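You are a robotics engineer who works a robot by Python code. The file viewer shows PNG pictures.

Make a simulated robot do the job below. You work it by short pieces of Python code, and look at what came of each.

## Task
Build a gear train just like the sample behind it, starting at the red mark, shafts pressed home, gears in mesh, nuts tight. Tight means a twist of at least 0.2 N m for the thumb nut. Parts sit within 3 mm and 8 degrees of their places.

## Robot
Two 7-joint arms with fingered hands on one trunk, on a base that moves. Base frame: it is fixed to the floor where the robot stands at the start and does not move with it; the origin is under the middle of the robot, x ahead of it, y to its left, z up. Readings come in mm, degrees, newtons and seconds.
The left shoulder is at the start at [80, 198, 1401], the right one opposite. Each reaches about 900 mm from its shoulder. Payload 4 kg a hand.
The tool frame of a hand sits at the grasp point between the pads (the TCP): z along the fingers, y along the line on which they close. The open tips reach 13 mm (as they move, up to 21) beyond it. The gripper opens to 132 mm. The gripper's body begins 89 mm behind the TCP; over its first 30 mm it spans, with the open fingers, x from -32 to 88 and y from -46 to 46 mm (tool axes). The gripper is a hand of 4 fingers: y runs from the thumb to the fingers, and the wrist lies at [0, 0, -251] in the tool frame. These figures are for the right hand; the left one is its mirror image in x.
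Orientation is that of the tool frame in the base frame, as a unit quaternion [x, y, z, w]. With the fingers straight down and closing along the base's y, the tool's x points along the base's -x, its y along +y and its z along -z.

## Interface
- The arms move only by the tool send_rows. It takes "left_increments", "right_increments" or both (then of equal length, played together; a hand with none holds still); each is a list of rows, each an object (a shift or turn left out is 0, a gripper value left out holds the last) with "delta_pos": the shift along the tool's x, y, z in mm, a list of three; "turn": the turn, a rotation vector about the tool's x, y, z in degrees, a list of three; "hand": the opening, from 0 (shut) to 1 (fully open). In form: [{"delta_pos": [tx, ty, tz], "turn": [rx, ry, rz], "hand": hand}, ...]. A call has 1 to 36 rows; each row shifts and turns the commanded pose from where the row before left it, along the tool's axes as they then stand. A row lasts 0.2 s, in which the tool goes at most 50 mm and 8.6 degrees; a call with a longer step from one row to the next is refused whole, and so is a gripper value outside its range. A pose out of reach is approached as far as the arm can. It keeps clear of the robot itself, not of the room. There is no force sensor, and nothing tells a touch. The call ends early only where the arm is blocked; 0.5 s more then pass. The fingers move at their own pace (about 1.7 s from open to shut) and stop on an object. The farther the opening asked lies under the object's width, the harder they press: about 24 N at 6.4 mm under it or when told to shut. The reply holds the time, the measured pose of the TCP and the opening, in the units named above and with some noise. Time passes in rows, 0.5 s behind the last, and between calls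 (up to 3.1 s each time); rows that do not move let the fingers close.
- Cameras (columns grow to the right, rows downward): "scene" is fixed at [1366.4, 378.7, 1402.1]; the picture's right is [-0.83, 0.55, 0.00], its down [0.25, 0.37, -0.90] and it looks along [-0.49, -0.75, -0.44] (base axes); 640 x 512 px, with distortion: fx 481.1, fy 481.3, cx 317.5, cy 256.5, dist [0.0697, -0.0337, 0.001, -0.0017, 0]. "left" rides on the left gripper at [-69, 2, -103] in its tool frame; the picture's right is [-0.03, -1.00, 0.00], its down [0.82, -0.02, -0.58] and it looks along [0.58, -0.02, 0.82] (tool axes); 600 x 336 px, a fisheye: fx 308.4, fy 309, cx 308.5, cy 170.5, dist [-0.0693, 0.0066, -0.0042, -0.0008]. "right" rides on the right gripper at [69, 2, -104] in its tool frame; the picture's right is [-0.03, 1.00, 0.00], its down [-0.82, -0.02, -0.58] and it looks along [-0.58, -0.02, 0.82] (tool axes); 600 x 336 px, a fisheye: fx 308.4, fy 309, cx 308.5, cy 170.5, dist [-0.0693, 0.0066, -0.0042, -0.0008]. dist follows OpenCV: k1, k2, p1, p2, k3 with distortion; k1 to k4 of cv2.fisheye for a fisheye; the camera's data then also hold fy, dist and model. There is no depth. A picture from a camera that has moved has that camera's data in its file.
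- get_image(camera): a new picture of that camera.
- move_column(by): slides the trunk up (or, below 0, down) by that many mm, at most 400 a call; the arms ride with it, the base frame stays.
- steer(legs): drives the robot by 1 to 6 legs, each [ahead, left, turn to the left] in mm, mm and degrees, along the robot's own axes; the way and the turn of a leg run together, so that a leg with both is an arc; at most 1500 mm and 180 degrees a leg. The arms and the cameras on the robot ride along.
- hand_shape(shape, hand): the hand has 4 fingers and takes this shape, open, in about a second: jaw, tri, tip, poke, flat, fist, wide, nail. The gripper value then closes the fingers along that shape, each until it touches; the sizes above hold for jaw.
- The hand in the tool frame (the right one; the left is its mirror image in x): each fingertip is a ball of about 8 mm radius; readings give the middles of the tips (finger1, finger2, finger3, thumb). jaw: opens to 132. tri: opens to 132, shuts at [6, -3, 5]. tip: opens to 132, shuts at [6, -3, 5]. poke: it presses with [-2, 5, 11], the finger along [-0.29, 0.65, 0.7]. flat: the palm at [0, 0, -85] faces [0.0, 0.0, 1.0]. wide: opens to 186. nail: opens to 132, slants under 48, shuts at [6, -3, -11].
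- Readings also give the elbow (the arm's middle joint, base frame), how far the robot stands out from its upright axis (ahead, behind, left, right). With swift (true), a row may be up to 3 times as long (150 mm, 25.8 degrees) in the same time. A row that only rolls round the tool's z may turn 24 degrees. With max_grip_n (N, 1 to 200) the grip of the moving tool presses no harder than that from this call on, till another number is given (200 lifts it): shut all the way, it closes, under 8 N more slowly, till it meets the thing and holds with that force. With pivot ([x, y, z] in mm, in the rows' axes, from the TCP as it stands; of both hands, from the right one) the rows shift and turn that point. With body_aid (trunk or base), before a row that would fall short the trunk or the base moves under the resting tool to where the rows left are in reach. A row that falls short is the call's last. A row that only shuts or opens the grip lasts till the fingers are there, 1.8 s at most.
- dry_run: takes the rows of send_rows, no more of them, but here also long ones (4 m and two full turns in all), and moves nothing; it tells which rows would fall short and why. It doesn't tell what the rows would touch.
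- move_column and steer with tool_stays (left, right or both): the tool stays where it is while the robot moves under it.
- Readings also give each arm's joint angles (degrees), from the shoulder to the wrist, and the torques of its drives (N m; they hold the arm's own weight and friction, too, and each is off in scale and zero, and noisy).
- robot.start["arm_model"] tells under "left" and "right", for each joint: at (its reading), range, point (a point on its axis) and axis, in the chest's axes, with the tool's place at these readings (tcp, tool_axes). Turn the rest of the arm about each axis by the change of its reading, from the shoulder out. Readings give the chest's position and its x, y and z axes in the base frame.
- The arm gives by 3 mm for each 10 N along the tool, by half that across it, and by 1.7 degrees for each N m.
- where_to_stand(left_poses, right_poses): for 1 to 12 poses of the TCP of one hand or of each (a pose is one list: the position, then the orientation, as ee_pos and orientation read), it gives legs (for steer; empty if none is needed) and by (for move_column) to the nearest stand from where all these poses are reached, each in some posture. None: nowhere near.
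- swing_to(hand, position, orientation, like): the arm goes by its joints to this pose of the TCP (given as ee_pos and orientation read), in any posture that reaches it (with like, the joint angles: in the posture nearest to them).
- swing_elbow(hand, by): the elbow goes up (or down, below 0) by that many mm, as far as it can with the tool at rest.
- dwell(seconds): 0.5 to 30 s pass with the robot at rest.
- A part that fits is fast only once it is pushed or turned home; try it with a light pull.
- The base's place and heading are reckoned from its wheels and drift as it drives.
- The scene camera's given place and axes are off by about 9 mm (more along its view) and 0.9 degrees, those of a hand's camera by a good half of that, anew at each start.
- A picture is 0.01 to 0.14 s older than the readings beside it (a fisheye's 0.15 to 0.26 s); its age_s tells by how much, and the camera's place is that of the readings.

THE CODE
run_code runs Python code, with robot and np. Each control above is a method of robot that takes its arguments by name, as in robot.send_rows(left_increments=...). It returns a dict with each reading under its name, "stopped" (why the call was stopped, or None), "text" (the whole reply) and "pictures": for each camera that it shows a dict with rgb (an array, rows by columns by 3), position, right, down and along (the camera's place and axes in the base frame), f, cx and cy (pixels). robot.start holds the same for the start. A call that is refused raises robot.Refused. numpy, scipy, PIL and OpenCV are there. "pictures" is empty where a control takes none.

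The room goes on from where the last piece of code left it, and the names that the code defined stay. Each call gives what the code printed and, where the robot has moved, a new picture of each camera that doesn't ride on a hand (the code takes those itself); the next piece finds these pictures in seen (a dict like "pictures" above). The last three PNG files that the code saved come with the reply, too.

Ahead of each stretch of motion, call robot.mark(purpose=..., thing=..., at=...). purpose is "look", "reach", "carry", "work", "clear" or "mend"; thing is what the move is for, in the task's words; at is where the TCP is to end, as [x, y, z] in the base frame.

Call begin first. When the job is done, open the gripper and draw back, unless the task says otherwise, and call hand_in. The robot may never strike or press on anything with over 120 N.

Request:
begin()

```text
The code runs in /workdir/runs/start0.
t: 0.0
left_ee_pos: [634.8, 8.6, 1042.1]
left_orientation: [0.0, 1.0, 0.001, -0.001]
left_width: 132.0
left_shape: jaw
left_fingertips: [[-17.9, 73.7, 5.3], [17.3, 74.9, 4.9], [17.8, -73.9, 5.4], [-18.4, -74.4, 6.1]]
left_joint angles: [-18.7, 48.5, 7.0, 54.6, 124.5, 142.1, -126.8]
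left_joint torques: [0.52, 18.41, 14.01, 5.85, -0.02, -0.1, -0.03]
left_elbow: [351.1, 106.5, 1225.1]
right_ee_pos: [387.0, -385.6, 1069.7]
right_orientation: [0.001, 1.0, 0.001, -0.001]
right_width: 132.0
right_shape: jaw
right_fingertips: [[18.2, 74.1, 4.2], [-18.1, 74.0, 5.5], [-18.7, -73.7, 5.5], [17.6, -74.8, 5.1]]
right_joint angles: [31.7, -34.4, 95.3, 57.1, 106.6, 163.1, -15.1]
right_joint torques: [-0.72, 10.76, 17.34, 6.77, -0.03, -0.18, 0.26]
right_elbow: [140.8, -233.8, 1212.2]
trunk travel left (down, up): [-810.0, 30.0]
robot x, y, heading: [0.5, -1.5, 0.1]
stands out: [730.0, 275.0, 282.0, 468.0]
chest position: [4.2, -1.3, 1399.8]
chest axes: [[1.0, 0.0, -0.0025], [0.0, 1.0, 0.001], [0.0025, -0.001, 1.0]]
at 0 s; pictures: scene
```

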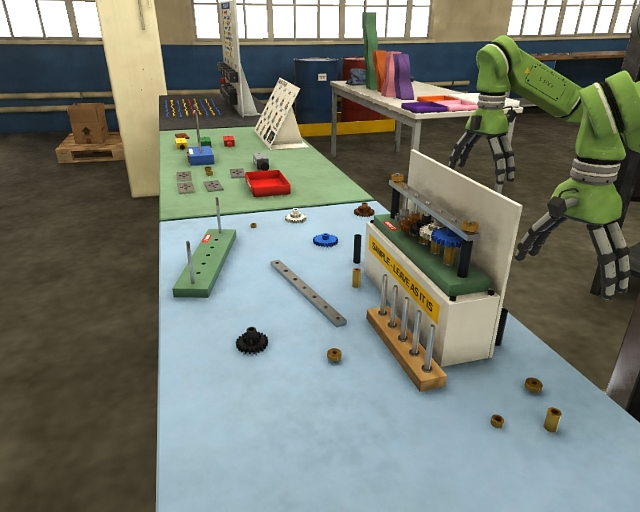

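```python
import numpy as np, cv2, json
from PIL import Image
print(robot.start.keys())
print(robot.start['arm_model'])
for k,v in robot.start['pictures'].items():
    print(k,{a:(b if a!='rgb' else b.shape) for a,b in v.items()})
pics={}
for c in ['scene','left','right']:
    r=robot.get_image(camera=c)
    p=r['pictures'][c]; pics[c]=p
    print(c,{a:(b if a!='rgb' else b.shape) for a,b in p.items()})
    Image.fromarray(p['rgb']).resize((p['rgb'].shape[1]*2,p['rgb'].shape[0]*2),Image.LANCZOS).save(c+'.png')
```

```text
dict_keys(['stopped', 'text', 't', 'left_ee_pos', 'left_orientation', 'left_width', 'left_shape', 'left_fingertips', 'left_joint angles', 'left_joint torques', 'left_elbow', 'right_ee_pos', 'right_orientation', 'right_width', 'right_shape', 'right_fingertips', 'right_joint angles', 'right_joint torques', 'right_elbow', 'trunk travel left (down, up)', 'robot x, y, heading', 'stands out', 'chest position', 'chest axes', 'pictures', 'arm_model'])
{'left': {'at': [-18.74, 48.52, 6.98, 54.55, 124.45, 142.08, -126.79], 'range': [[-107.0, 107.0], [-66.0, 124.0], [-26.0, 95.0], [2.0, 147.0], [-164.0, 164.0], [-164.0, 164.0], [-172.0, 172.0]], 'point': [[76.2, 199.0, 100.2], [76.5, 198.9, 0.1], [195.9, 158.4, -110.8], [346.5, 107.3, -175.8], [445.0, 73.9, -175.9], [629.4, 11.3, -104.2], [629.7, 11.3, -174.2]], 'axis': [[-0.0025, 0.001, 1.0], [-0.3213, -0.947, 0.0001], [-0.3213, -0.947, 0.0001], [-0.3213, -0.947, 0.0001], [-0.8887, 0.3015, -0.3453], [-0.5206, 0.694, 0.4973], [-0.0041, 0.001, 1.0]], 'slides': [False, False, False, False, False, False, False], 'tcp': [630.5, 11.1, -355.6], 'tool_axes': [[-1.0, 0.0, -0.0041], [0.0, 1.0, -0.001], [0.0041, -0.001, -1.0]]}, 'right': {'at': [31.67, -34.41, 95.3, 57.05, 106.58, 163.11, -15.12], 'range': [[-107.0, 107.0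], [-66.0, 124.0], [-26.0, 95.0], [2.0, 147.0], [-164.0, 164.0], [-164.0, 164.0], [-172.0, 172.0]], 'point': [[76.2, -196.0, 100.6], [76.5, -196.1, 0.5], [-3.9, -146.4, -138.3], [136.0, -232.7, -188.1], [223.7, -286.9, -173.9], [379.5, -383.0, -76.1], [379.8, -383.1, -146.1]], 'axis': [[0.0025, -0.001, -1.0], [-0.5251, -0.8511, -0.0005], [-0.5251, -0.8511, -0.0005], [-0.5251, -0.8511, -0.0005], [0.7506, -0.4634, 0.471], [0.838, -0.2264, -0.4964], [0.0042, -0.0011, -1.0]], 'slides': [False, False, False, False, False, False, False], 'tcp': [380.5, -383.3, -327.5], 'tool_axes': [[-1.0, -0.0001, -0.0042], [-0.0001, 1.0, -0.0011], [0.0042, -0.0011, -1.0]]}}
scene {'position': array([1366.4,  378.7, 1402.1]), 'right': array([-0.8337,  0.5522,  0.    ]), 'down': array([ 0.2457,  0.3709, -0.8956]), 'along': array([-0.4945, -0.7467, -0.4449]), 'f': 481.1, 'cx': 317.5, 'cy': 256.5, 'fy': 481.3, 'dist': array([ 0.0697, -0.0337,  0.001 , -0.0017,  0.    ]), 'model': 'radial', 'age_s': 0.08, 'rgb': (512, 640, 3)}
right {'position': array([ 316.4, -384.8, 1174.2]), 'right': array([0.0254, 0.9997, 0.0013]), 'down': array([ 0.8165, -0.0214,  0.577 ]), 'along': array([ 0.5768, -0.0136, -0.8167]), 'f': 308.4, 'cx': 308.5, 'cy': 170.5, 'fy': 309.0, 'dist': array([-0.0693,  0.0066, -0.0042, -0.0008]), 'model': 'fisheye', 'age_s': 0.226, 'rgb': (336, 600, 3)}
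left {'position': array([ 706.7,    9.1, 1144.5]), 'right': array([ 2.450e-02, -9.997e-01, -6.000e-04]), 'down': array([-0.8143, -0.0203,  0.58  ]), 'along': array([-0.5798, -0.0137, -0.8146]), 'f': 308.4, 'cx': 308.5, 'cy': 170.5, 'fy': 309.0, 'dist': array([-0.0693,  0.0066, -0.0042, -0.0008]), 'model': 'fisheye', 'age_s': 0.247, 'rgb': (336, 600, 3)}
scene {'position': array([1366.4,  378.7, 1402.1]), 'right': array([-0.8337,  0.5522,  0.    ]), 'down': array([ 0.2457,  0.3709, -0.8956]), 'along': array([-0.4945, -0.7467, -0.4449]), 'f': 481.1, 'cx': 317.5, 'cy': 256.5, 'fy': 481.3, 'dist': array([ 0.0697, -0.0337,  0.001 , -0.0017,  0.    ]), 'model': 'radial', 'age_s': 0.08, 'rgb': (512, 640, 3)}
left {'position': array([ 706.7,    9.1, 1144.5]), 'right': array([ 2.450e-02, -9.997e-01, -6.000e-04]), 'down': array([-0.8143, -0.0203,  0.58  ]), 'along': array([-0.5798, -0.0137, -0.8146]), 'f': 308.4, 'cx': 308.5, 'cy': 170.5, 'fy': 309.0, 'dist': array([-0.0693,  0.0066, -0.0042, -0.0008]), 'model': 'fisheye', 'age_s': 0.247, 'rgb': (336, 600, 3)}
right {'position': array([ 316.4, -384.8, 1174.2]), 'right': array([0.0254, 0.9997, 0.0013]), 'down': array([ 0.8165, -0.0214,  0.577 ]), 'along': array([ 0.5768, -0.0136, -0.8167]), 'f': 308.4, 'cx': 308.5, 'cy': 170.5, 'fy': 309.0, 'dist': array([-0.0693,  0.0066, -0.0042, -0.0008]), 'model': 'fisheye', 'age_s': 0.226, 'rgb': (336, 600, 3)}
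at 0 s; pictures: scene.png, left.png, right.png
```

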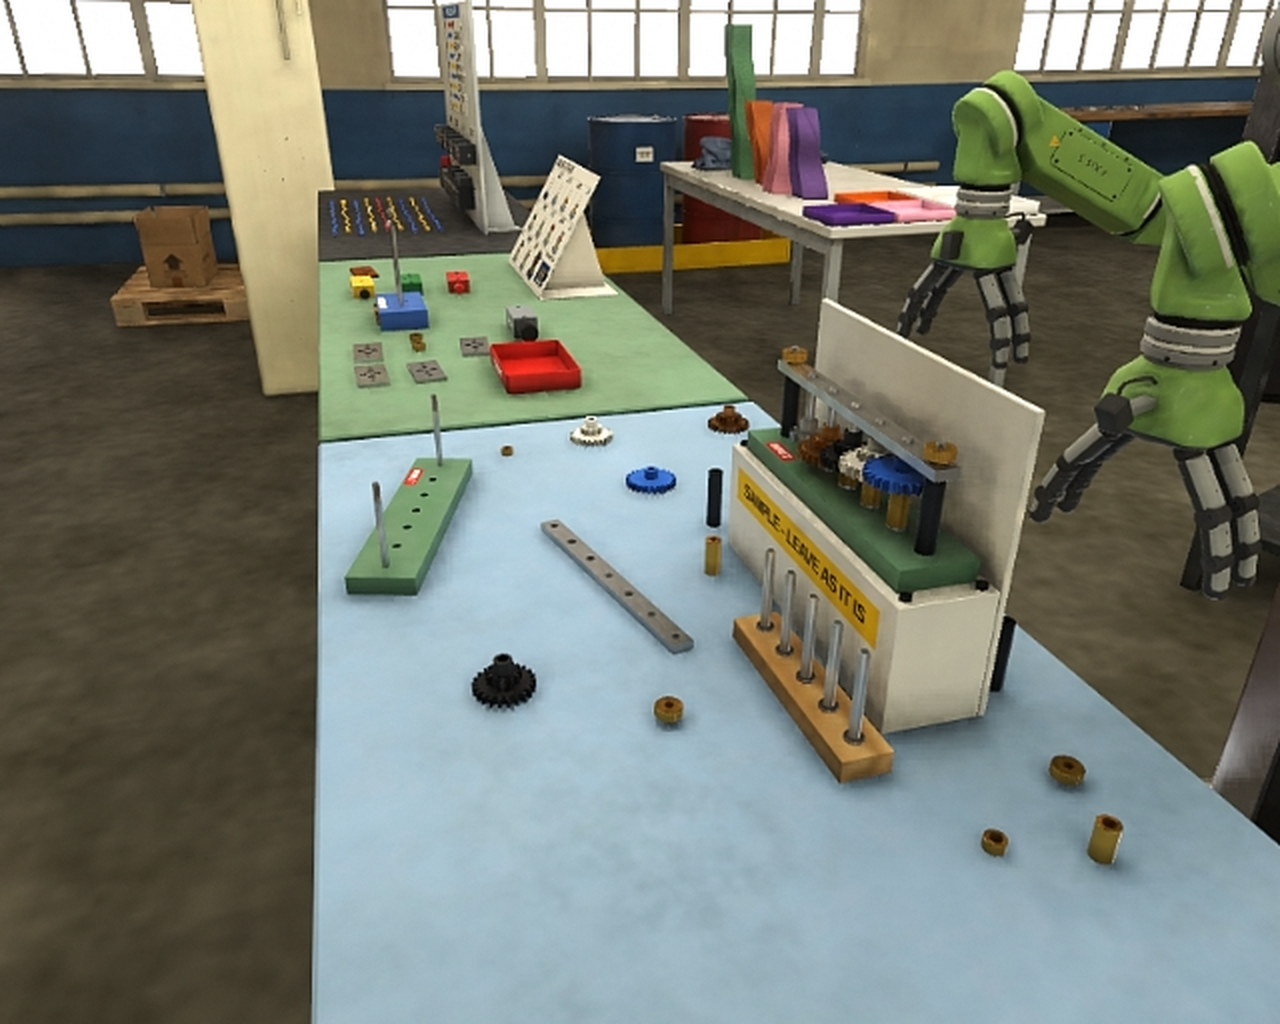

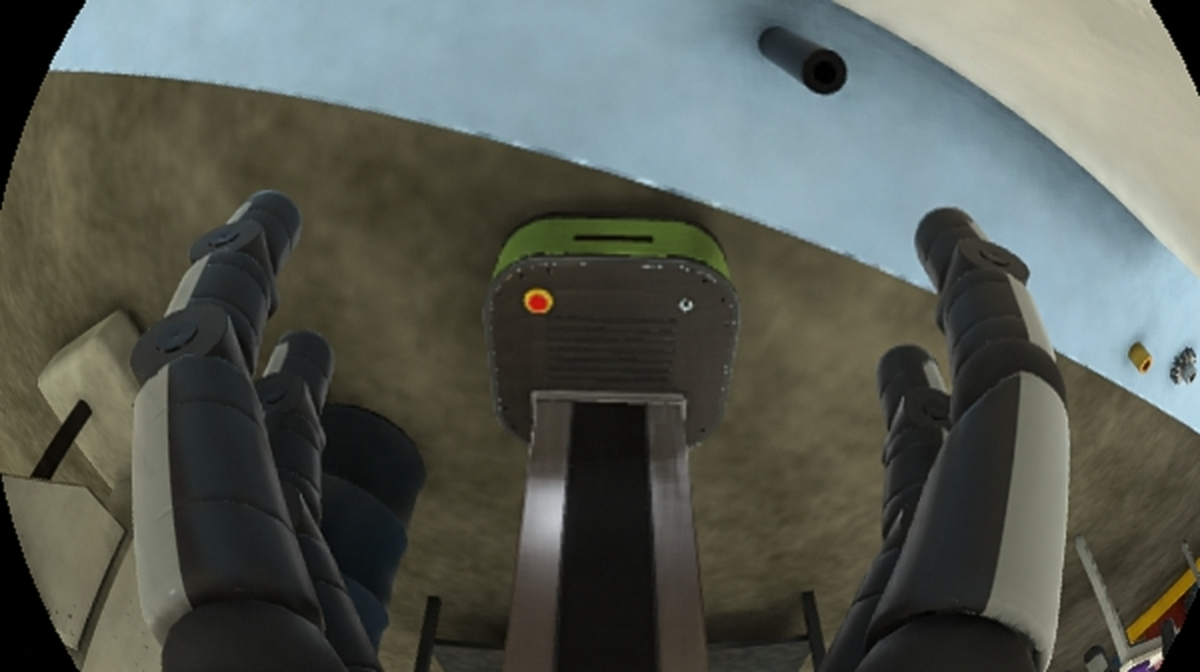

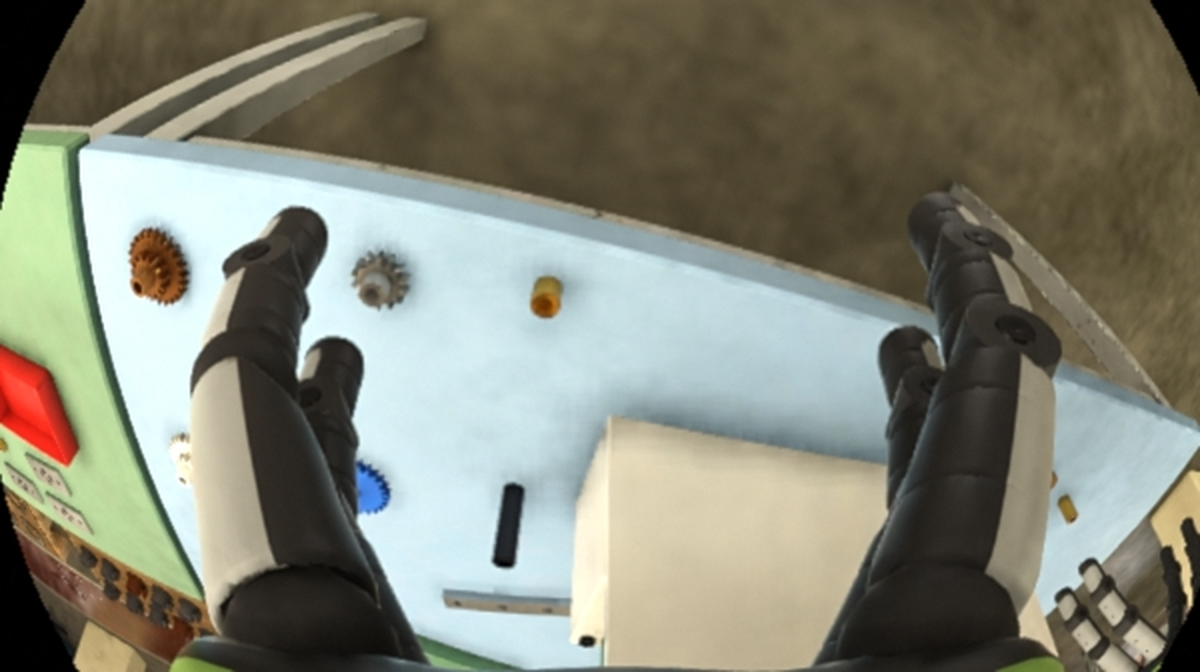

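```python
from scipy.spatial.transform import Rotation as Rot
def Kof(p): return np.array([[p['f'],0,p['cx']],[0,p['fy'],p['cy']],[0,0,1.]])
def Rof(p):
    R=np.stack([p['right'],p['down'],p['along']],1).astype(float)
    U,_,Vt=np.linalg.svd(R); return U@Vt
def ray(p,uv):
    uv=np.array(uv,float).reshape(-1,1,2)
    if p['model']=='fisheye':
        k=p['dist']; x=(uv[:,0,0]-p['cx'])/p['f']; y=(uv[:,0,1]-p['cy'])/p['fy']
        rd=np.hypot(x,y)+1e-12; th=rd.copy()
        for i in range(30):
            f=th*(1+k[0]*th**2+k[1]*th**4+k[2]*th**6+k[3]*th**8)-rd
            df=1+3*k[0]*th**2+5*k[1]*th**4+7*k[2]*th**6+9*k[3]*th**8
            th-=f/df
        d=np.stack([np.sin(th)*x/rd,np.sin(th)*y/rd,np.cos(th)],1)
    else:
        n=cv2.undistortPoints(uv,Kof(p),np.array(p['dist'],float)).reshape(-1,2)
        d=np.c_[n,np.ones(len(n))]; d/=np.linalg.norm(d,axis=1)[:,None]
    d=d@Rof(p).T
    return d[0] if len(d)==1 else d
def proj(p,X):
    X=np.array(X,float); one=X.ndim==1; X=X.reshape(-1,3)
    c=(X-p['position'])@Rof(p); k=p['dist']
    if p['model']=='fisheye':
        r=np.hypot(c[:,0],c[:,1])+1e-12; th=np.arctan2(r,c[:,2])
        rd=th*(1+k[0]*th**2+k[1]*th**4+k[2]*th**6+k[3]*th**8)
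        x=rd*c[:,0]/r; y=rd*c[:,1]/r
    else:
        a=c[:,0]/c[:,2]; b=c[:,1]/c[:,2]; r2=a*a+b*b
        g=1+k[0]*r2+k[1]*r2**2+k[4]*r2**3
        x=a*g+2*k[2]*a*b+k[3]*(r2+2*a*a); y=b*g+k[2]*(r2+2*b*b)+2*k[3]*a*b
    o=np.stack([x*p['f']+p['cx'],y*p['fy']+p['cy']],1)
    return o[0] if one else o
def onz(p,uv,z):
    d=ray(p,uv)
    if d.ndim==1: return p['position']+d*(z-p['position'][2])/d[2]
    return p['position']+d*((z-p['position'][2])/d[:,2])[:,None]
def tri(obs):
    A=np.zeros((3,3));b=np.zeros(3)
    for p,uv in obs:
        d=ray(p,uv); M=np.eye(3)-np.outer(d,d); A+=M; b+=M@p['position']
    X=np.linalg.solve(A,b)
    return X,[np.round(proj(p,X)-uv,1) for p,uv in obs]
def crop(p,x0,y0,x1,y1,s,name,grid=10,gamma=1.0):
    im=p['rgb'] if isinstance(p,dict) else p
    c=im[y0:y1,x0:x1].astype(np.float32)
    if gamma!=1: c=255*(c/255)**gamma
    c=np.clip(cv2.resize(c,None,fx=s,fy=s,interpolation=cv2.INTER_CUBIC),0,255).astype(np.uint8).copy()
    if grid:
        for x in range((x0//grid+1)*grid,x1,grid):
            X=int((x-x0+0.5)*s); cv2.line(c,(X,0),(X,8),(255,0,0),1)
            if x%(2*grid)==0: cv2.putText(c,str(x),(X-12,20),0,0.4,(255,0,0),1)
        for y in range((y0//grid+1)*grid,y1,grid):
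            Y=int((y-y0+0.5)*s); cv2.line(c,(0,Y),(8,Y),(255,0,0),1)
            if y%(2*grid)==0: cv2.putText(c,str(y),(10,Y+4),0,0.4,(255,0,0),1)
    Image.fromarray(c).save(name)
np.set_printoptions(precision=2,suppress=True,linewidth=160)
# average several scene pictures
def avg(cam,n=6):
    ps=[robot.get_image(camera=cam)['pictures'][cam] for i in range(n)]
    p=dict(ps[-1]); p['rgb']=np.mean([q['rgb'] for q in ps],0).round().astype(np.uint8)
    for k in ['position','right','down','along']: p[k]=np.mean([q[k] for q in ps],0)
    return p
S0=avg('scene',8); R0=avg('right',4); L0=avg('left',4)
crop(S0,350,150,520,320,7,'a.png',gamma=0.8)
crop(S0,160,180,390,380,5,'b.png',gamma=0.8)
crop(S0,350,260,580,450,5,'c.png',gamma=0.8)
print(tri([(S0,(364,211)),(R0,(79,133))]))
print(tri([(S0,(357,235)),(R0,(252.5,281))]))
print(tri([(S0,(503,310)),(L0,(412,36))]))
print(robot.get_image(camera='scene')['text'])
```

```text
(array([ 460.26, -727.12,  858.23]), [array([-0.5, -0.8]), array([ 1.3, -1.3])])
(array([ 686.24, -474.08,  923.2 ]), [array([-0.5, -0.6]), array([ 0.9, -0.9])])
(array([671.76, -64.1 , 921.97]), [array([-2.7, -1.4]), array([-6.3,  1.3])])
taken
at 0 s; pictures: a.png, b.png, c.png
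```

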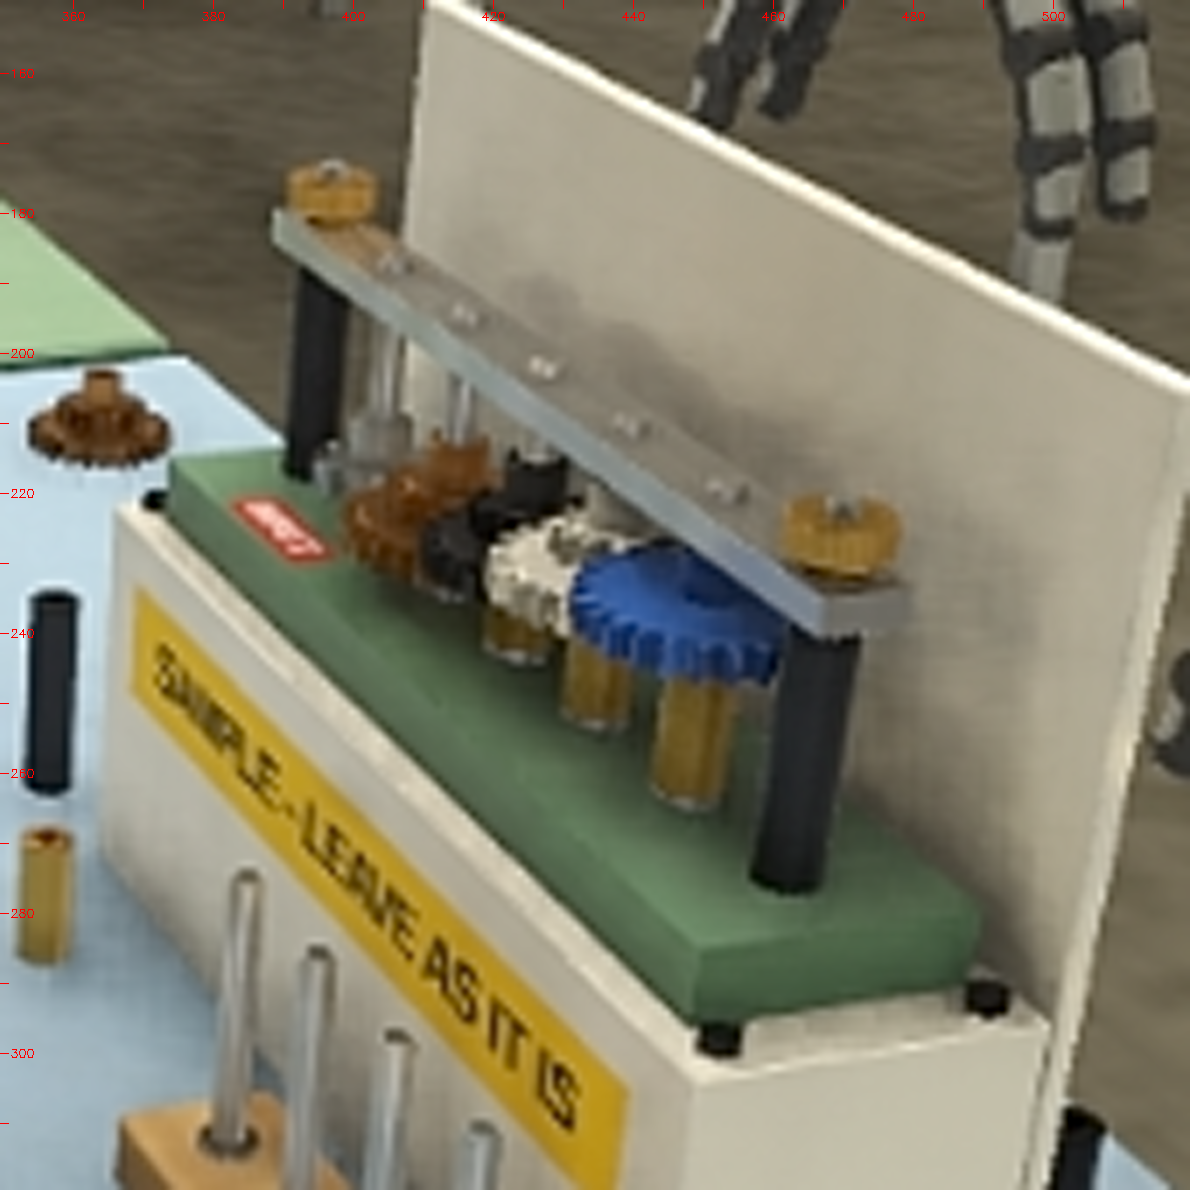

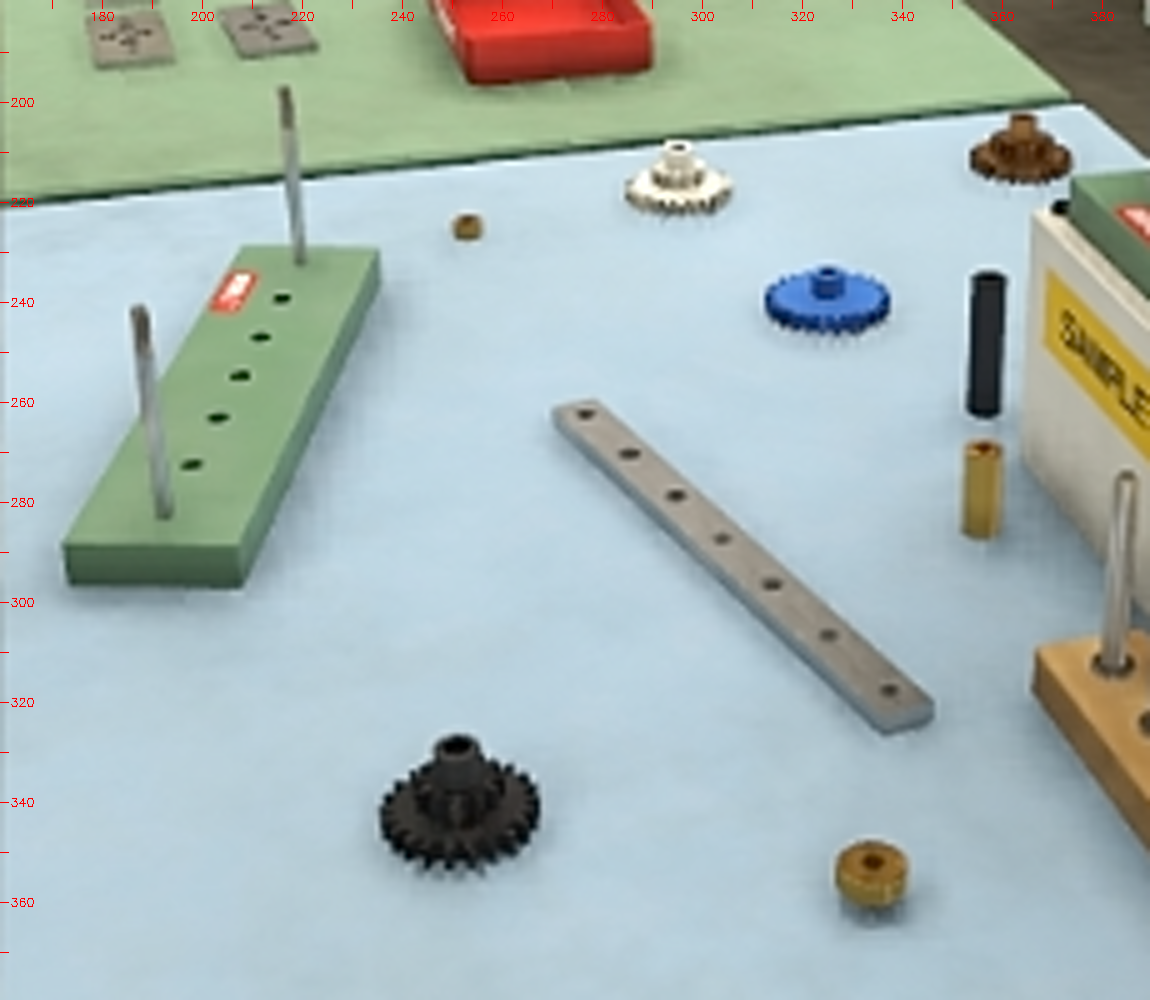

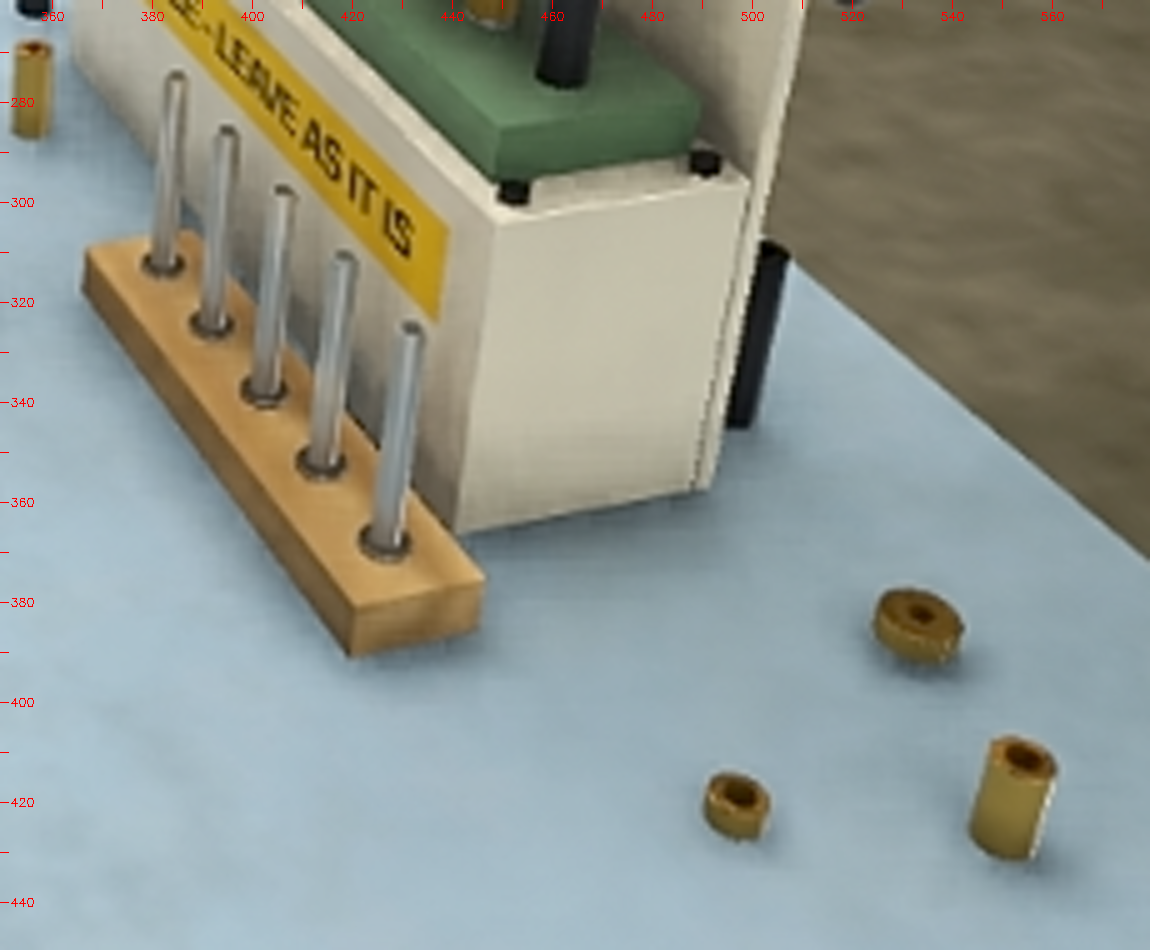

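```python
ZT=850
for n,uv,h in [('edgeFar1',(160,221),0),('edgeFar2',(156,511),0),('edgeNear1',(376,201),0),('edgeNear2',(508,312),0),('edgeNear3',(639,425),0),
 ('plate bl',(173,296),0),('plate br',(208,297),0),('plate tr',(235,236),0),
 ('stud near',(192,283),15),('stud far',(219.5,232),15),
 ('black',(251.5,343),5),('blue',(325,241),5),('white',(295,218),5),('brown',(364,212),5),('nut1',(333.5,357),5),('nut2',(533,386),5),
 ('sp small',(253,226),0),('post1',(356,262),0),('sp tall',(355.5,286),0),('sp s2',(497,424),0),('sp t2',(551,428),0),('post2',(497,344),0),
 ('bar0',(276.5,262),6),('bar6',(337.5,317.5),6),('rack0',(382,312),18),('rack4',(426.5,368),18),
 ('box fr',(441,366),0),('box br',(492,357),0),('box fl',(365,272),0)]:
    print(n,onz(S0,uv,ZT+h))
print('R')
for n,uv,h in [('brown',(79,133),5),('grey',(190,139),5),('sp',(273.5,145),0),('corner',(41,73),0),('edge',(450,163),0),('corner2',(597,217),0),('post',(257,244),0)]:
    print(n,onz(R0,uv,ZT+h))
print('L')
for n,uv,h in [('post',(386,20),0),('e1',(25,36),0),('e2',(320,91),0),('e3',(590,212),0),('sp',(569,176),0),('grey',(592,183),5)]:
    print(n,onz(L0,uv,ZT+h))
```

```text
edgeFar1 [ 1014.16 -1008.63   850.  ]
edgeFar2 [1308.74  -69.16  850.  ]
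edgeNear1 [ 358.09 -788.27  850.  ]
edgeNear2 [ 565.34 -113.45  850.  ]
edgeNear3 [663.74 187.06 850.  ]
plate bl [1125.28 -560.77  850.  ]
plate br [1063.49 -514.14  850.  ]
plate tr [ 874.56 -784.16  850.  ]
stud near [1078.26 -567.    865.  ]
stud far [ 912.12 -801.32  865.  ]
black [1061.94 -304.55  855.  ]
blue [ 688.61 -607.55  855.  ]
white [ 669.92 -796.92  855.  ]
brown [ 463.31 -720.53  855.  ]
nut1 [ 958.1  -185.66  855.  ]
nut2 [726.52  54.18 855.  ]
sp small [ 799.64 -821.6   850.  ]
post1 [ 688.98 -468.34  850.  ]
sp tall [ 763.97 -372.93  850.  ]
sp s2 [839.71  72.94 850.  ]
sp t2 [778.95 120.82 850.  ]
post2 [675.26 -54.81 850.  ]
bar0 [ 861.55 -568.59  856.  ]
bar6 [ 879.16 -283.38  856.  ]
rack0 [ 803.14 -235.46  868.  ]
rack4 [852.91 -61.88 868.  ]
box fr [810.36 -66.75 850.  ]
box br [714.82 -34.7  850.  ]
box fl [ 703.36 -414.09  850.  ]
R
brown [ 463.55 -734.86  855.  ]
grey [ 489.53 -537.85  855.  ]
sp [ 506.07 -432.1   850.  ]
corner [ 350.33 -799.03  850.  ]
edge [ 537.82 -193.93  850.  ]
corner2 [719.82 387.41 850.  ]
post [ 688.03 -476.92  850.  ]
L
post [675.87 -65.89 850.  ]
e1 [724.84 419.38 850.  ]
e2 [596.13  -5.1  850.  ]
e3 [ 397.06 -641.08  850.  ]
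sp [ 496.65 -452.7   850.  ]
grey [ 484.33 -556.87  855.  ]
at 0 s; pictures: none, as the robot has not moved
```

```python
for z in [0,150,250,300,350]:
    print(z,'basefront',onz(L0,(305,107),z),'top front',onz(L0,(305,128),z),'col',onz(L0,(266,197),z),onz(L0,(343,197),z),'side',onz(L0,(244,160),z),onz(L0,(369,160),z))
for uv in [(170,203),(212,235),(62,155),(20,190),(5,240),(62,262),(216,300),(403,298)]:
    print(uv,onz(L0,uv,0))
for uv in [(212,10),(188,8),(478,92)]:
    print('leg',uv,onz(R0,uv,0))
for uv in [(131,196),(159,195),(57,163),(335,157),(590,295),(605,395),(300,136),(395,131)]:
    print('scene',uv,onz(S0,uv,0))
crop(L0,0,100,300,336,4,'a.png',grid=20,gamma=0.7)
crop(S0,480,0,640,440,2.5,'b.png',grid=20,gamma=0.7)
crop(R0,400,60,600,336,4,'c.png',grid=20,gamma=0.7)
print([m for m in dir(robot) if not m.startswith('_')])
```

```text
0 basefront [205.48  11.64   0.  ] top front [109.19   9.79   0.  ] col [-272.47  194.46    0.  ] [-262.58 -182.82    0.  ] side [-56.99 283.3    0.  ] [ -43.04 -282.      0.  ]
150 basefront [271.17  11.31 150.  ] top front [187.5   9.7 150. ] col [-144.13  170.17  150.  ] [-135.54 -157.67  150.  ] side [ 43.1  247.36 150.  ] [  55.22 -243.85  150.  ]
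250 basefront [314.96  11.09 250.  ] top front [239.71   9.64 250.  ] col [-58.58 153.97 250.  ] [ -50.85 -140.9   250.  ] side [109.82 223.4  250.  ] [ 120.73 -218.42  250.  ]
300 basefront [336.86  10.97 300.  ] top front [265.81   9.61 300.  ] col [-15.8  145.87 300.  ] [  -8.51 -132.51  300.  ] side [143.19 211.43 300.  ] [ 153.48 -205.7   300.  ]
350 basefront [358.76  10.86 350.  ] top front [291.92   9.58 350.  ] col [ 26.97 137.78 350.  ] [  33.84 -124.13  350.  ] side [176.55 199.45 350.  ] [ 186.24 -192.98  350.  ]
(170, 203) [-343.47  738.31    0.  ]
(212, 235) [-575.53  532.8     0.  ]
(62, 155) [ -30.17 1485.51    0.  ]
(20, 190) [-366.52 2384.71    0.  ]
(5, 240) [-1311.38  3901.96     0.  ]
(62, 262) [-1271.68  2388.61     0.  ]
(216, 300) [-1348.92   672.97     0.  ]
(403, 298) [-1282.78  -760.97     0.  ]
leg (212, 10) [ 381.85 -756.23    0.  ]
leg (188, 8) [ 355.05 -856.84    0.  ]
leg (478, 92) [729.28 378.3    0.  ]
scene (131, 196) [  501.06 -3844.37     0.  ]
scene (159, 195) [  293.34 -3742.36     0.  ]
scene (57, 163) [  858.32 -5301.26     0.  ]
scene (335, 157) [-1735.22 -3949.47     0.  ]
scene (590, 295) [-1192.58  -736.77    -0.  ]
scene (605, 395) [-472.05 -263.51    0.  ]
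scene (300, 136) [-1961.39 -5059.99     0.  ]
scene (395, 131) [-3200.09 -4598.99     0.  ]
['Refused', 'start']
at 0 s; pictures: a.png, b.png, c.png
```

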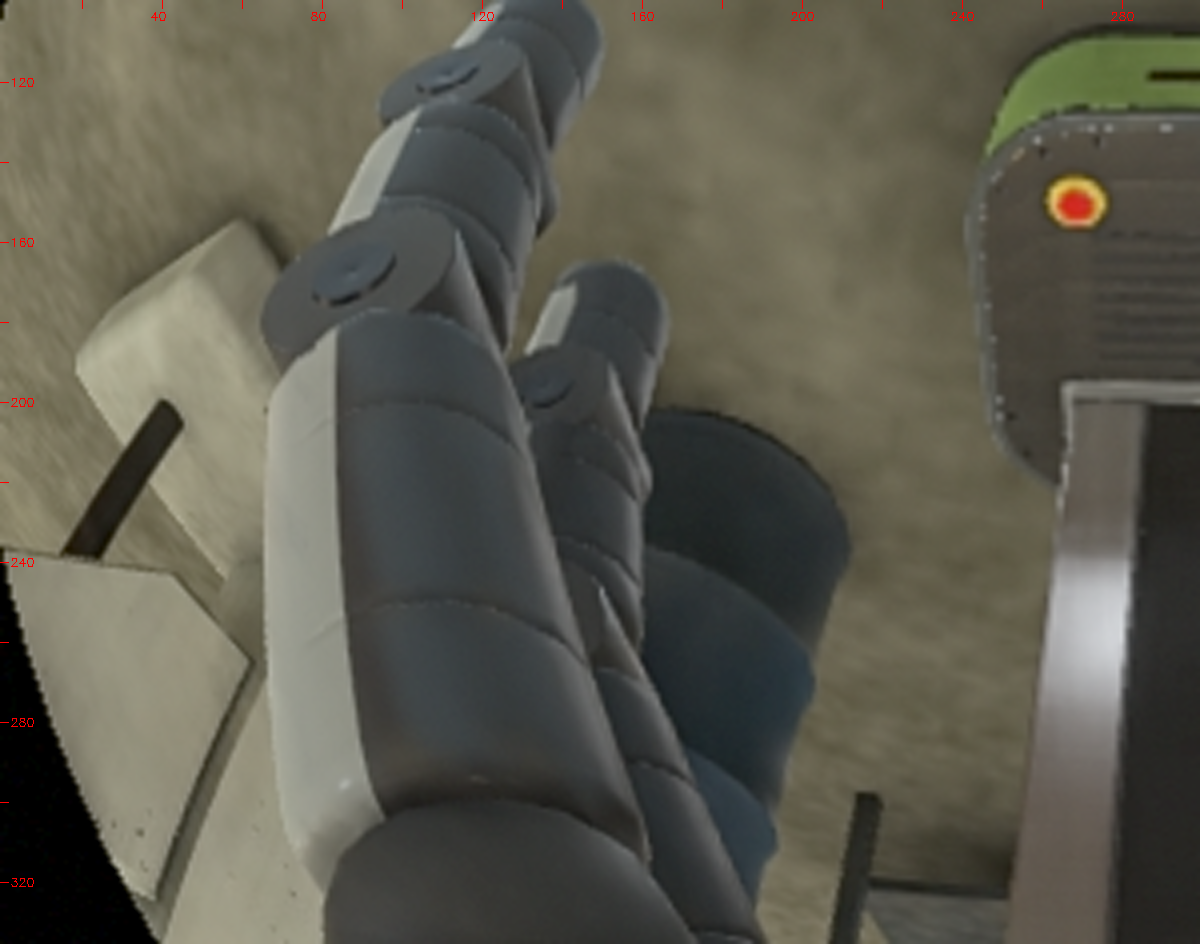

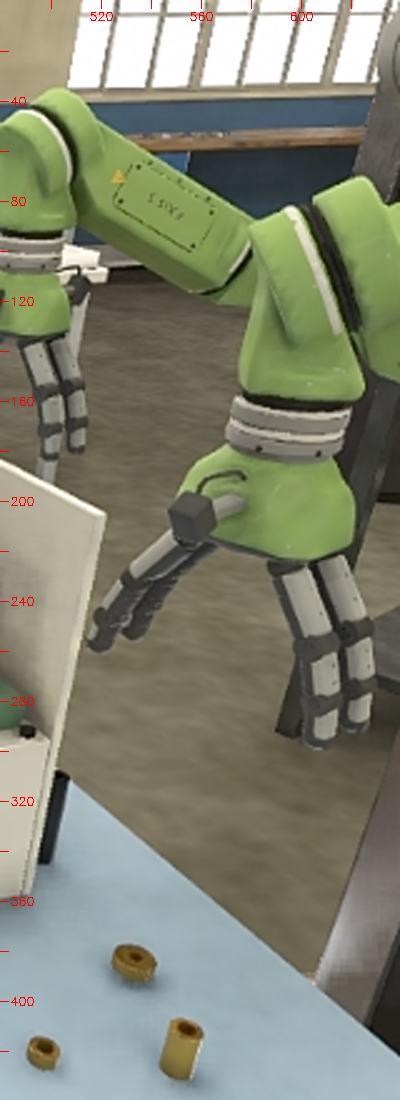

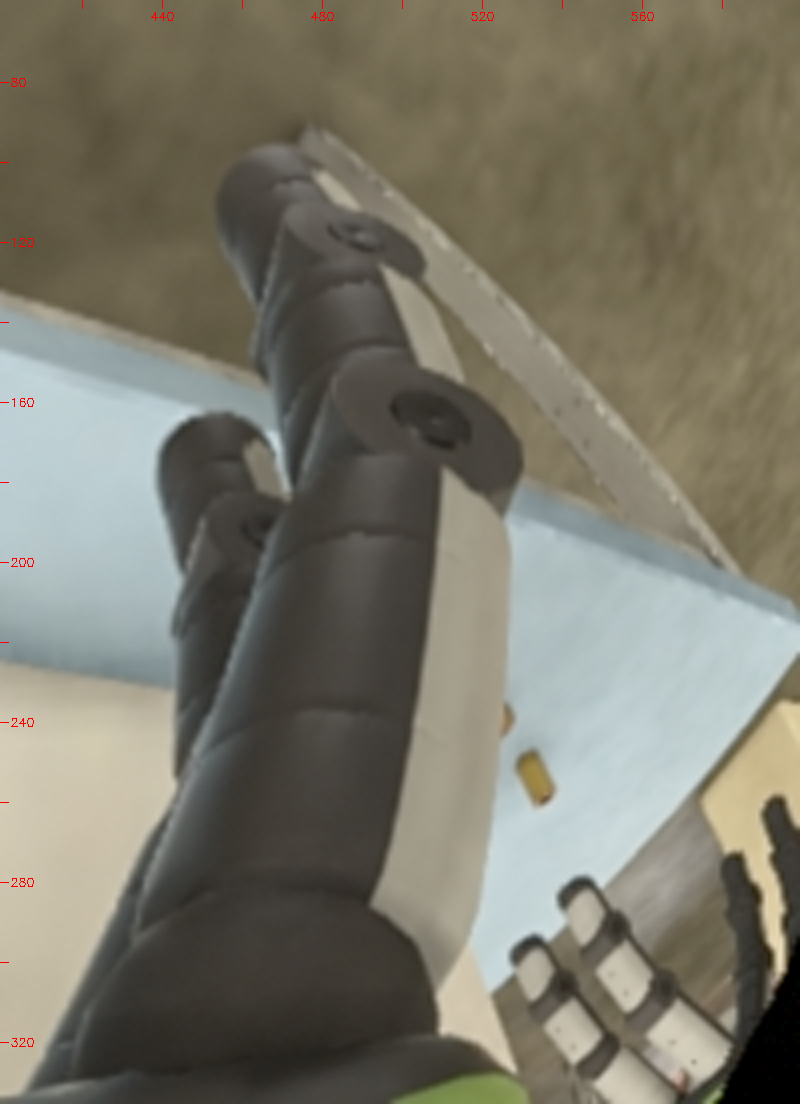

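```python
r=robot.get_image(camera='left'); print(r.keys())
ps=[robot.get_image(camera='left')['pictures']['left'] for i in range(6)]
for p in ps: print(p['position'],p['along']*1000,p['right']*1000,p['age_s'])
print(np.std([p['rgb'].astype(float) for p in ps],0).mean())
AM=robot.start['arm_model']
def fk(side,q,allp=False):
    m=AM[side]; R=np.eye(3); t=np.zeros(3); pts=[]
    for i in range(7):
        a=np.array(m['axis'][i]); a=a/np.linalg.norm(a); p=np.array(m['point'][i])
        pts.append(R@p+t)
        Ri=Rot.from_rotvec(a*np.radians(q[i]-m['at'][i])).as_matrix()
        t=t+R@(p-Ri@p); R=R@Ri
    P=R@np.array(m['tcp'])+t; M=R@np.array(m['tool_axes']).T
    return (P,M,np.array(pts)) if allp else (P,M)
for s in ['left','right']:
    P,M,pts=fk(s,[0]*7,True); print(s,P,M,pts,sep='\n')
print(onz(R0,(575,258),0),onz(R0,(598,235),0),onz(R0,(585,285),0))
# sample board top
print(tri([(S0,(411.5,150)),(S0,(411.5,150.01))]) if 0 else '')
def hat(p,uv,xy):
    d=ray(p,uv); t=((np.array(xy)-p['position'][:2])@d[:2])/(d[:2]@d[:2]); return p['position']+t*d
print('board top',hat(S0,(522,205),(712,-34)), 'box top',hat(S0,(449,304),(810,-67)))
print('stud top',hat(S0,(187.5,241),(1078,-567)),'post1 top',hat(S0,(357,235),(689,-468)),'shaft top',hat(S0,(432,325),(853,-62)))
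print('tall',hat(S0,(356,269),(764,-373)),'t2',hat(S0,(554,411),(779,121)),'s2',hat(S0,(497.5,418),(840,73)))
```

```text
dict_keys(['stopped', 'text', 'taken', 'pictures'])
[ 706.7    9.1 1144.5] [-579.8  -13.7 -814.6] [  24.5 -999.7   -0.6] 0.247
[ 706.7    9.1 1144.5] [-579.8  -13.7 -814.6] [  24.5 -999.7   -0.6] 0.247
[ 706.7    9.1 1144.5] [-579.8  -13.7 -814.6] [  24.5 -999.7   -0.6] 0.247
[ 706.7    9.1 1144.5] [-579.8  -13.7 -814.6] [  24.5 -999.7   -0.6] 0.247
[ 706.7    9.1 1144.5] [-579.8  -13.7 -814.6] [  24.5 -999.7   -0.6] 0.247
[ 706.7    9.1 1144.5] [-579.8  -13.7 -814.6] [  24.5 -999.7   -0.6] 0.247
6.09623689171279
left
[  78.6   197.96 -892.28]
[[-0.  1.  0.]
 [ 1.  0. -0.]
 [-0.  0. -1.]]
[[  76.2   199.    100.2 ]
 [  76.5   198.92    0.1 ]
 [  76.89  198.78 -167.81]
 [ 113.37  198.62 -335.7 ]
 [  77.6   198.54 -433.37]
 [  78.05  198.33 -640.88]
 [  78.17  198.2  -710.88]]
right
[  78.69 -196.95 -891.94]
[[-0.  1.  0.]
 [ 1.  0. -0.]
 [-0.  0. -1.]]
[[  76.2  -196.    100.6 ]
 [  76.49 -196.07    0.5 ]
 [  76.92 -196.22 -167.43]
 [ 113.35 -196.4  -335.27]
 [  77.58 -196.56 -433.  ]
 [  78.04 -196.74 -640.54]
 [  78.21 -196.82 -710.54]]
[2408.99 2520.75    0.  ] [2107.94 2796.73    0.  ] [3471.56 3908.99    0.  ]

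board top [ 713.3   -36.05 1139.94] box top [810.56 -67.69 977.4 ]
stud top [1076.13 -566.43  968.4 ] post1 top [ 689.3  -468.24  924.44] shaft top [852.61 -61.55 955.25]
tall [ 764.26 -373.21  894.06] t2 [779.87 119.03 882.2 ] s2 [840.45  72.23 861.73]
at 0 s; pictures: none, as the robot has not moved
```

```python
robot.mark(purpose="reach",thing="black post and brass spacer",at=[675,-60,910])
r=robot.hand_shape(shape='tri',hand='left'); print(r['text'])
r=robot.hand_shape(shape='tip',hand='right'); print(r['text'])
last=r
```

```text
t: 0.9
left_ee_pos: [634.7, 8.5, 1042.1]
left_orientation: [0.0, 1.0, 0.001, -0.001]
left_width: 132.0
left_shape: tri
left_fingertips: [[-17.9, 73.7, 5.3], [17.3, 74.9, 4.9], [17.8, -73.9, 5.4], [-18.4, -74.4, 6.1]]
left_joint angles: [-18.8, 48.6, 7.0, 54.5, 124.4, 142.1, -126.8]
left_joint torques: [0.07, 18.35, 13.98, 5.92, -0.04, -0.03, -0.03]
left_elbow: [351.1, 106.5, 1225.1]
right_ee_pos: [386.6, -385.6, 1069.8]
right_orientation: [0.001, 1.0, 0.001, -0.002]
right_width: 132.0
right_shape: jaw
right_fingertips: [[18.2, 74.1, 4.2], [-18.1, 74.0, 5.5], [-18.7, -73.7, 5.5], [17.6, -74.8, 5.1]]
right_joint angles: [31.7, -34.5, 95.5, 56.9, 106.5, 163.2, -15.2]
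right_joint torques: [-0.74, 10.64, 17.41, 6.83, -0.03, -0.18, 0.25]
right_elbow: [140.8, -233.8, 1212.2]
trunk travel left (down, up): [-810.0, 30.0]
robot x, y, heading: [0.5, -1.5, 0.1]
stands out: [730.0, 275.0, 282.0, 468.0]
chest position: [4.2, -1.3, 1399.8]
chest axes: [[1.0, 0.0, -0.0025], [0.0, 1.0, 0.001], [0.0025, -0.001, 1.0]]
t: 1.8
left_ee_pos: [634.7, 8.5, 1042.1]
left_orientation: [0.0, 1.0, 0.001, -0.001]
left_width: 132.0
left_shape: tri
left_fingertips: [[-17.9, 73.7, 5.3], [17.3, 74.9, 4.9], [17.8, -73.9, 5.4], [-18.4, -74.4, 6.1]]
left_joint angles: [-18.8, 48.6, 7.0, 54.5, 124.4, 142.1, -126.8]
left_joint torques: [0.13, 18.59, 14.18, 5.96, -0.07, -0.03, -0.03]
left_elbow: [351.1, 106.5, 1225.1]
right_ee_pos: [386.6, -385.7, 1069.8]
right_orientation: [0.001, 1.0, 0.001, -0.002]
right_width: 132.0
right_shape: tip
right_fingertips: [[18.2, 74.1, 4.2], [-18.1, 74.0, 5.5], [-18.7, -73.7, 5.5], [17.6, -74.8, 5.1]]
right_joint angles: [31.7, -34.5, 95.5, 56.9, 106.5, 163.2, -15.2]
right_joint torques: [-0.74, 10.44, 17.37, 6.71, -0.04, -0.17, 0.24]
right_elbow: [140.8, -233.8, 1212.2]
trunk travel left (down, up): [-810.0, 30.0]
robot x, y, heading: [0.5, -1.5, 0.1]
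stands out: [730.0, 275.0, 282.0, 468.0]
chest position: [4.2, -1.3, 1399.8]
chest axes: [[1.0, 0.0, -0.0025], [0.0, 1.0, 0.001], [0.0025, -0.001, 1.0]]
at 2 s; pictures: scene
```

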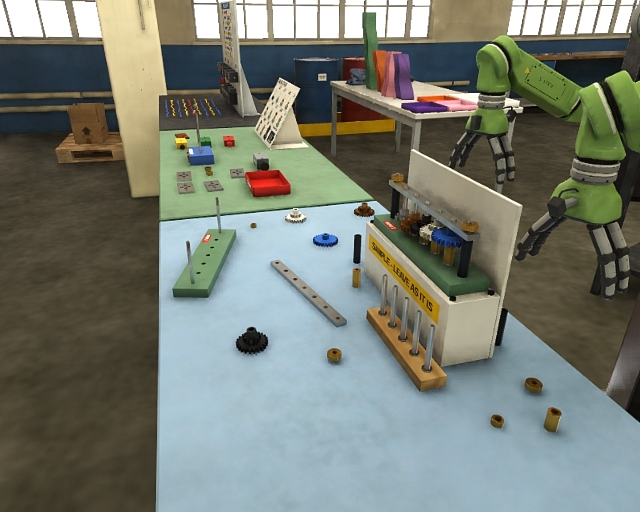

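```python
import pickle, os
from scipy.spatial.transform import Slerp
from scipy.interpolate import CubicSpline, PchipInterpolator
from scipy.optimize import least_squares
def unit(v): v=np.array(v,float); return v/np.linalg.norm(v)
def meas(side,r=None):
    r=r or last
    return np.array(r[side+'_ee_pos'],float), Rot.from_quat(r[side+'_orientation']).as_matrix()
CMD={}; HAND={'left':1.0,'right':1.0}
def sync(sides=('left','right')):
    for s in sides: CMD[s]=meas(s)
sync()
def ori(side,yaw,tilt,roll=0):
    """fingers lean by tilt from straight down toward heading yaw; the camera is on the upper (forward) side"""
    n=np.array([np.cos(np.radians(yaw)),np.sin(np.radians(yaw)),0]); t=np.radians(tilt); up=np.array([0,0,1.])
    z=n*np.sin(t)-up*np.cos(t); c=n*np.cos(t)+up*np.sin(t)
    x=c if side=='right' else -c
    return np.stack([x,np.cross(z,x),z],1)@Rot.from_euler('z',roll,degrees=True).as_matrix()
def path(side,wps,n=None,v=40,w=7.5,start=None,ease=True):
    """wps: list of (pos,R,hand) (None holds); returns dense smooth samples and the rows needed"""
    P0,R0_=start or CMD[side]; Ps=[P0];Rs=[R0_];Hs=[HAND[side]]
    for wp in wps:
        wp=list(wp)+[None]*(3-len(wp))
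        Ps.append(Ps[-1] if wp[0] is None else np.array(wp[0],float)); Rs.append(Rs[-1] if wp[1] is None else wp[1]); Hs.append(Hs[-1] if wp[2] is None else wp[2])
    L=[max(np.linalg.norm(Ps[i+1]-Ps[i])/v,np.degrees(Rot.from_matrix(Rs[i].T@Rs[i+1]).magnitude())/w,abs(Hs[i+1]-Hs[i])*6,1e-3) for i in range(len(Ps)-1)]
    T=np.r_[0,np.cumsum(L)]
    fp=PchipInterpolator(T,np.array(Ps)) if len(T)>2 else (lambda t: np.array([np.interp(t,T,np.array(Ps)[:,k]) for k in range(3)]).T)
    return dict(T=T,fp=fp,fr=Slerp(T,Rot.from_matrix(np.array(Rs))),H=Hs,P0=P0,R0=R0_)
def prof(n,ramp=2.0):
    k=np.arange(n)+0.5; s=np.minimum(1,np.minimum(k,n-k)/ramp); return np.cumsum(s)/s.sum()
def mkrows(pa,n):
    t=np.clip(prof(n)*pa['T'][-1],0,pa['T'][-1]); P=pa['fp'](t); R=pa['fr'](t).as_matrix(); H=np.interp(t,pa['T'],pa['H'])
    rows=[];p,r=pa['P0'],pa['R0']; ok=True
    for i in range(n):
        d=r.T@(P[i]-p); rv=np.degrees(Rot.from_matrix(r.T@R[i]).as_rotvec())
        if np.linalg.norm(d)>49.5 or (np.linalg.norm(rv)>8.5 and not (np.linalg.norm(rv[:2])<1e-6 and np.linalg.norm(d)<1e-6 and abs(rv[2])<23.9)): ok=False
        row={'delta_pos':[round(float(x),4) for x in d],'turn':[round(float(x),4) for x in rv]}
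        if np.ptp(pa['H'])>1e-9: row['hand']=round(float(H[i]),4)
        rows.append(row); p,r=P[i],R[i]
    return rows,ok,(p,r),pa['H'][-1]
LOG=[]
def show(r=None,sides=('left','right'),tips=False):
    r=r or last
    print('t',r['t'],'stopped',r['stopped'])
    for s in sides:
        P,R=meas(s,r); e=np.degrees(Rot.from_matrix(R@CMD[s][1].T).as_rotvec())
        print(s,P,'err',P-CMD[s][0],e,'w',r[s+'_width'],'q',r[s+'_joint angles'],'tq',r[s+'_joint torques'])
        if tips: print('  tips',r[s+'_shape'],r[s+'_fingertips'])
def go(left=None,right=None,v=40,w=7.5,n=None,dry=False,tips=False,quiet=False,**kw):
    global last
    pas={s:path(s,x,v=v,w=w) for s,x in (('left',left),('right',right)) if x}
    N=n or max(1,int(np.ceil(max(p['T'][-1] for p in pas.values())+1.5)))
    while True:
        out={s:mkrows(p,N) for s,p in pas.items()}
        if all(o[1] for o in out.values()): break
        N+=1
    if dry:
        r=robot.dry_run(**{s+'_increments':o[0][:36] for s,o in out.items()}); print('rows',N,r['text']); return r
    for a in range(0,N,36):
        r=robot.send_rows(**{s+'_increments':o[0][a:a+36] for s,o in out.items()},**kw); last=r; LOG.append(r)
        if r['stopped']: break
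    for s,o in out.items(): CMD[s]=o[2]; HAND[s]=o[3]
    if not quiet or r['stopped']: show(r,list(out),tips)
    if r['stopped']: print(r['text']); sync(list(out))
    return r
def ik(side,P,R,q0=None,chest=None,seeds=6):
    lo,hi=np.array(AM[side]['range']).T; best=None; rng=np.random.default_rng(0)
    def res(q):
        p,m=fk(side,q); return np.r_[p-P,200*Rot.from_matrix(m@R.T).as_rotvec()]
    for k in range(seeds):
        s=np.clip(q0,lo+3,hi-3) if (k==0 and q0 is not None) else rng.uniform(lo+3,hi-3)
        o=least_squares(res,s,bounds=(lo+2,hi-2),max_nfev=60)
        if best is None or o.cost<best.cost: best=o
        if best.cost<0.1: break
    return best.x,np.sqrt(2*best.cost)
print(last['left_ee_pos'],last['left_orientation'],last['pictures'].keys())
post2=np.array([675,-62,908.]); RL=ori('left',-17.4,45)
go(left=[(post2-85*RL[:,2],RL,0.38),(post2,RL,0.38)],dry=True)
```

```text
[634.7, 8.5, 1042.1] [0.0, 1.0, 0.001, -0.001] dict_keys([])
rows 11 every row is in reach
left fingertips at the last pose, as now bent (base frame): [[712.0, 5.0, 918.0], [688.0, 13.0, 893.0], [644.0, -128.0, 893.0], [668.0, -136.0, 918.0]]
at 2 s; pictures: scene
```

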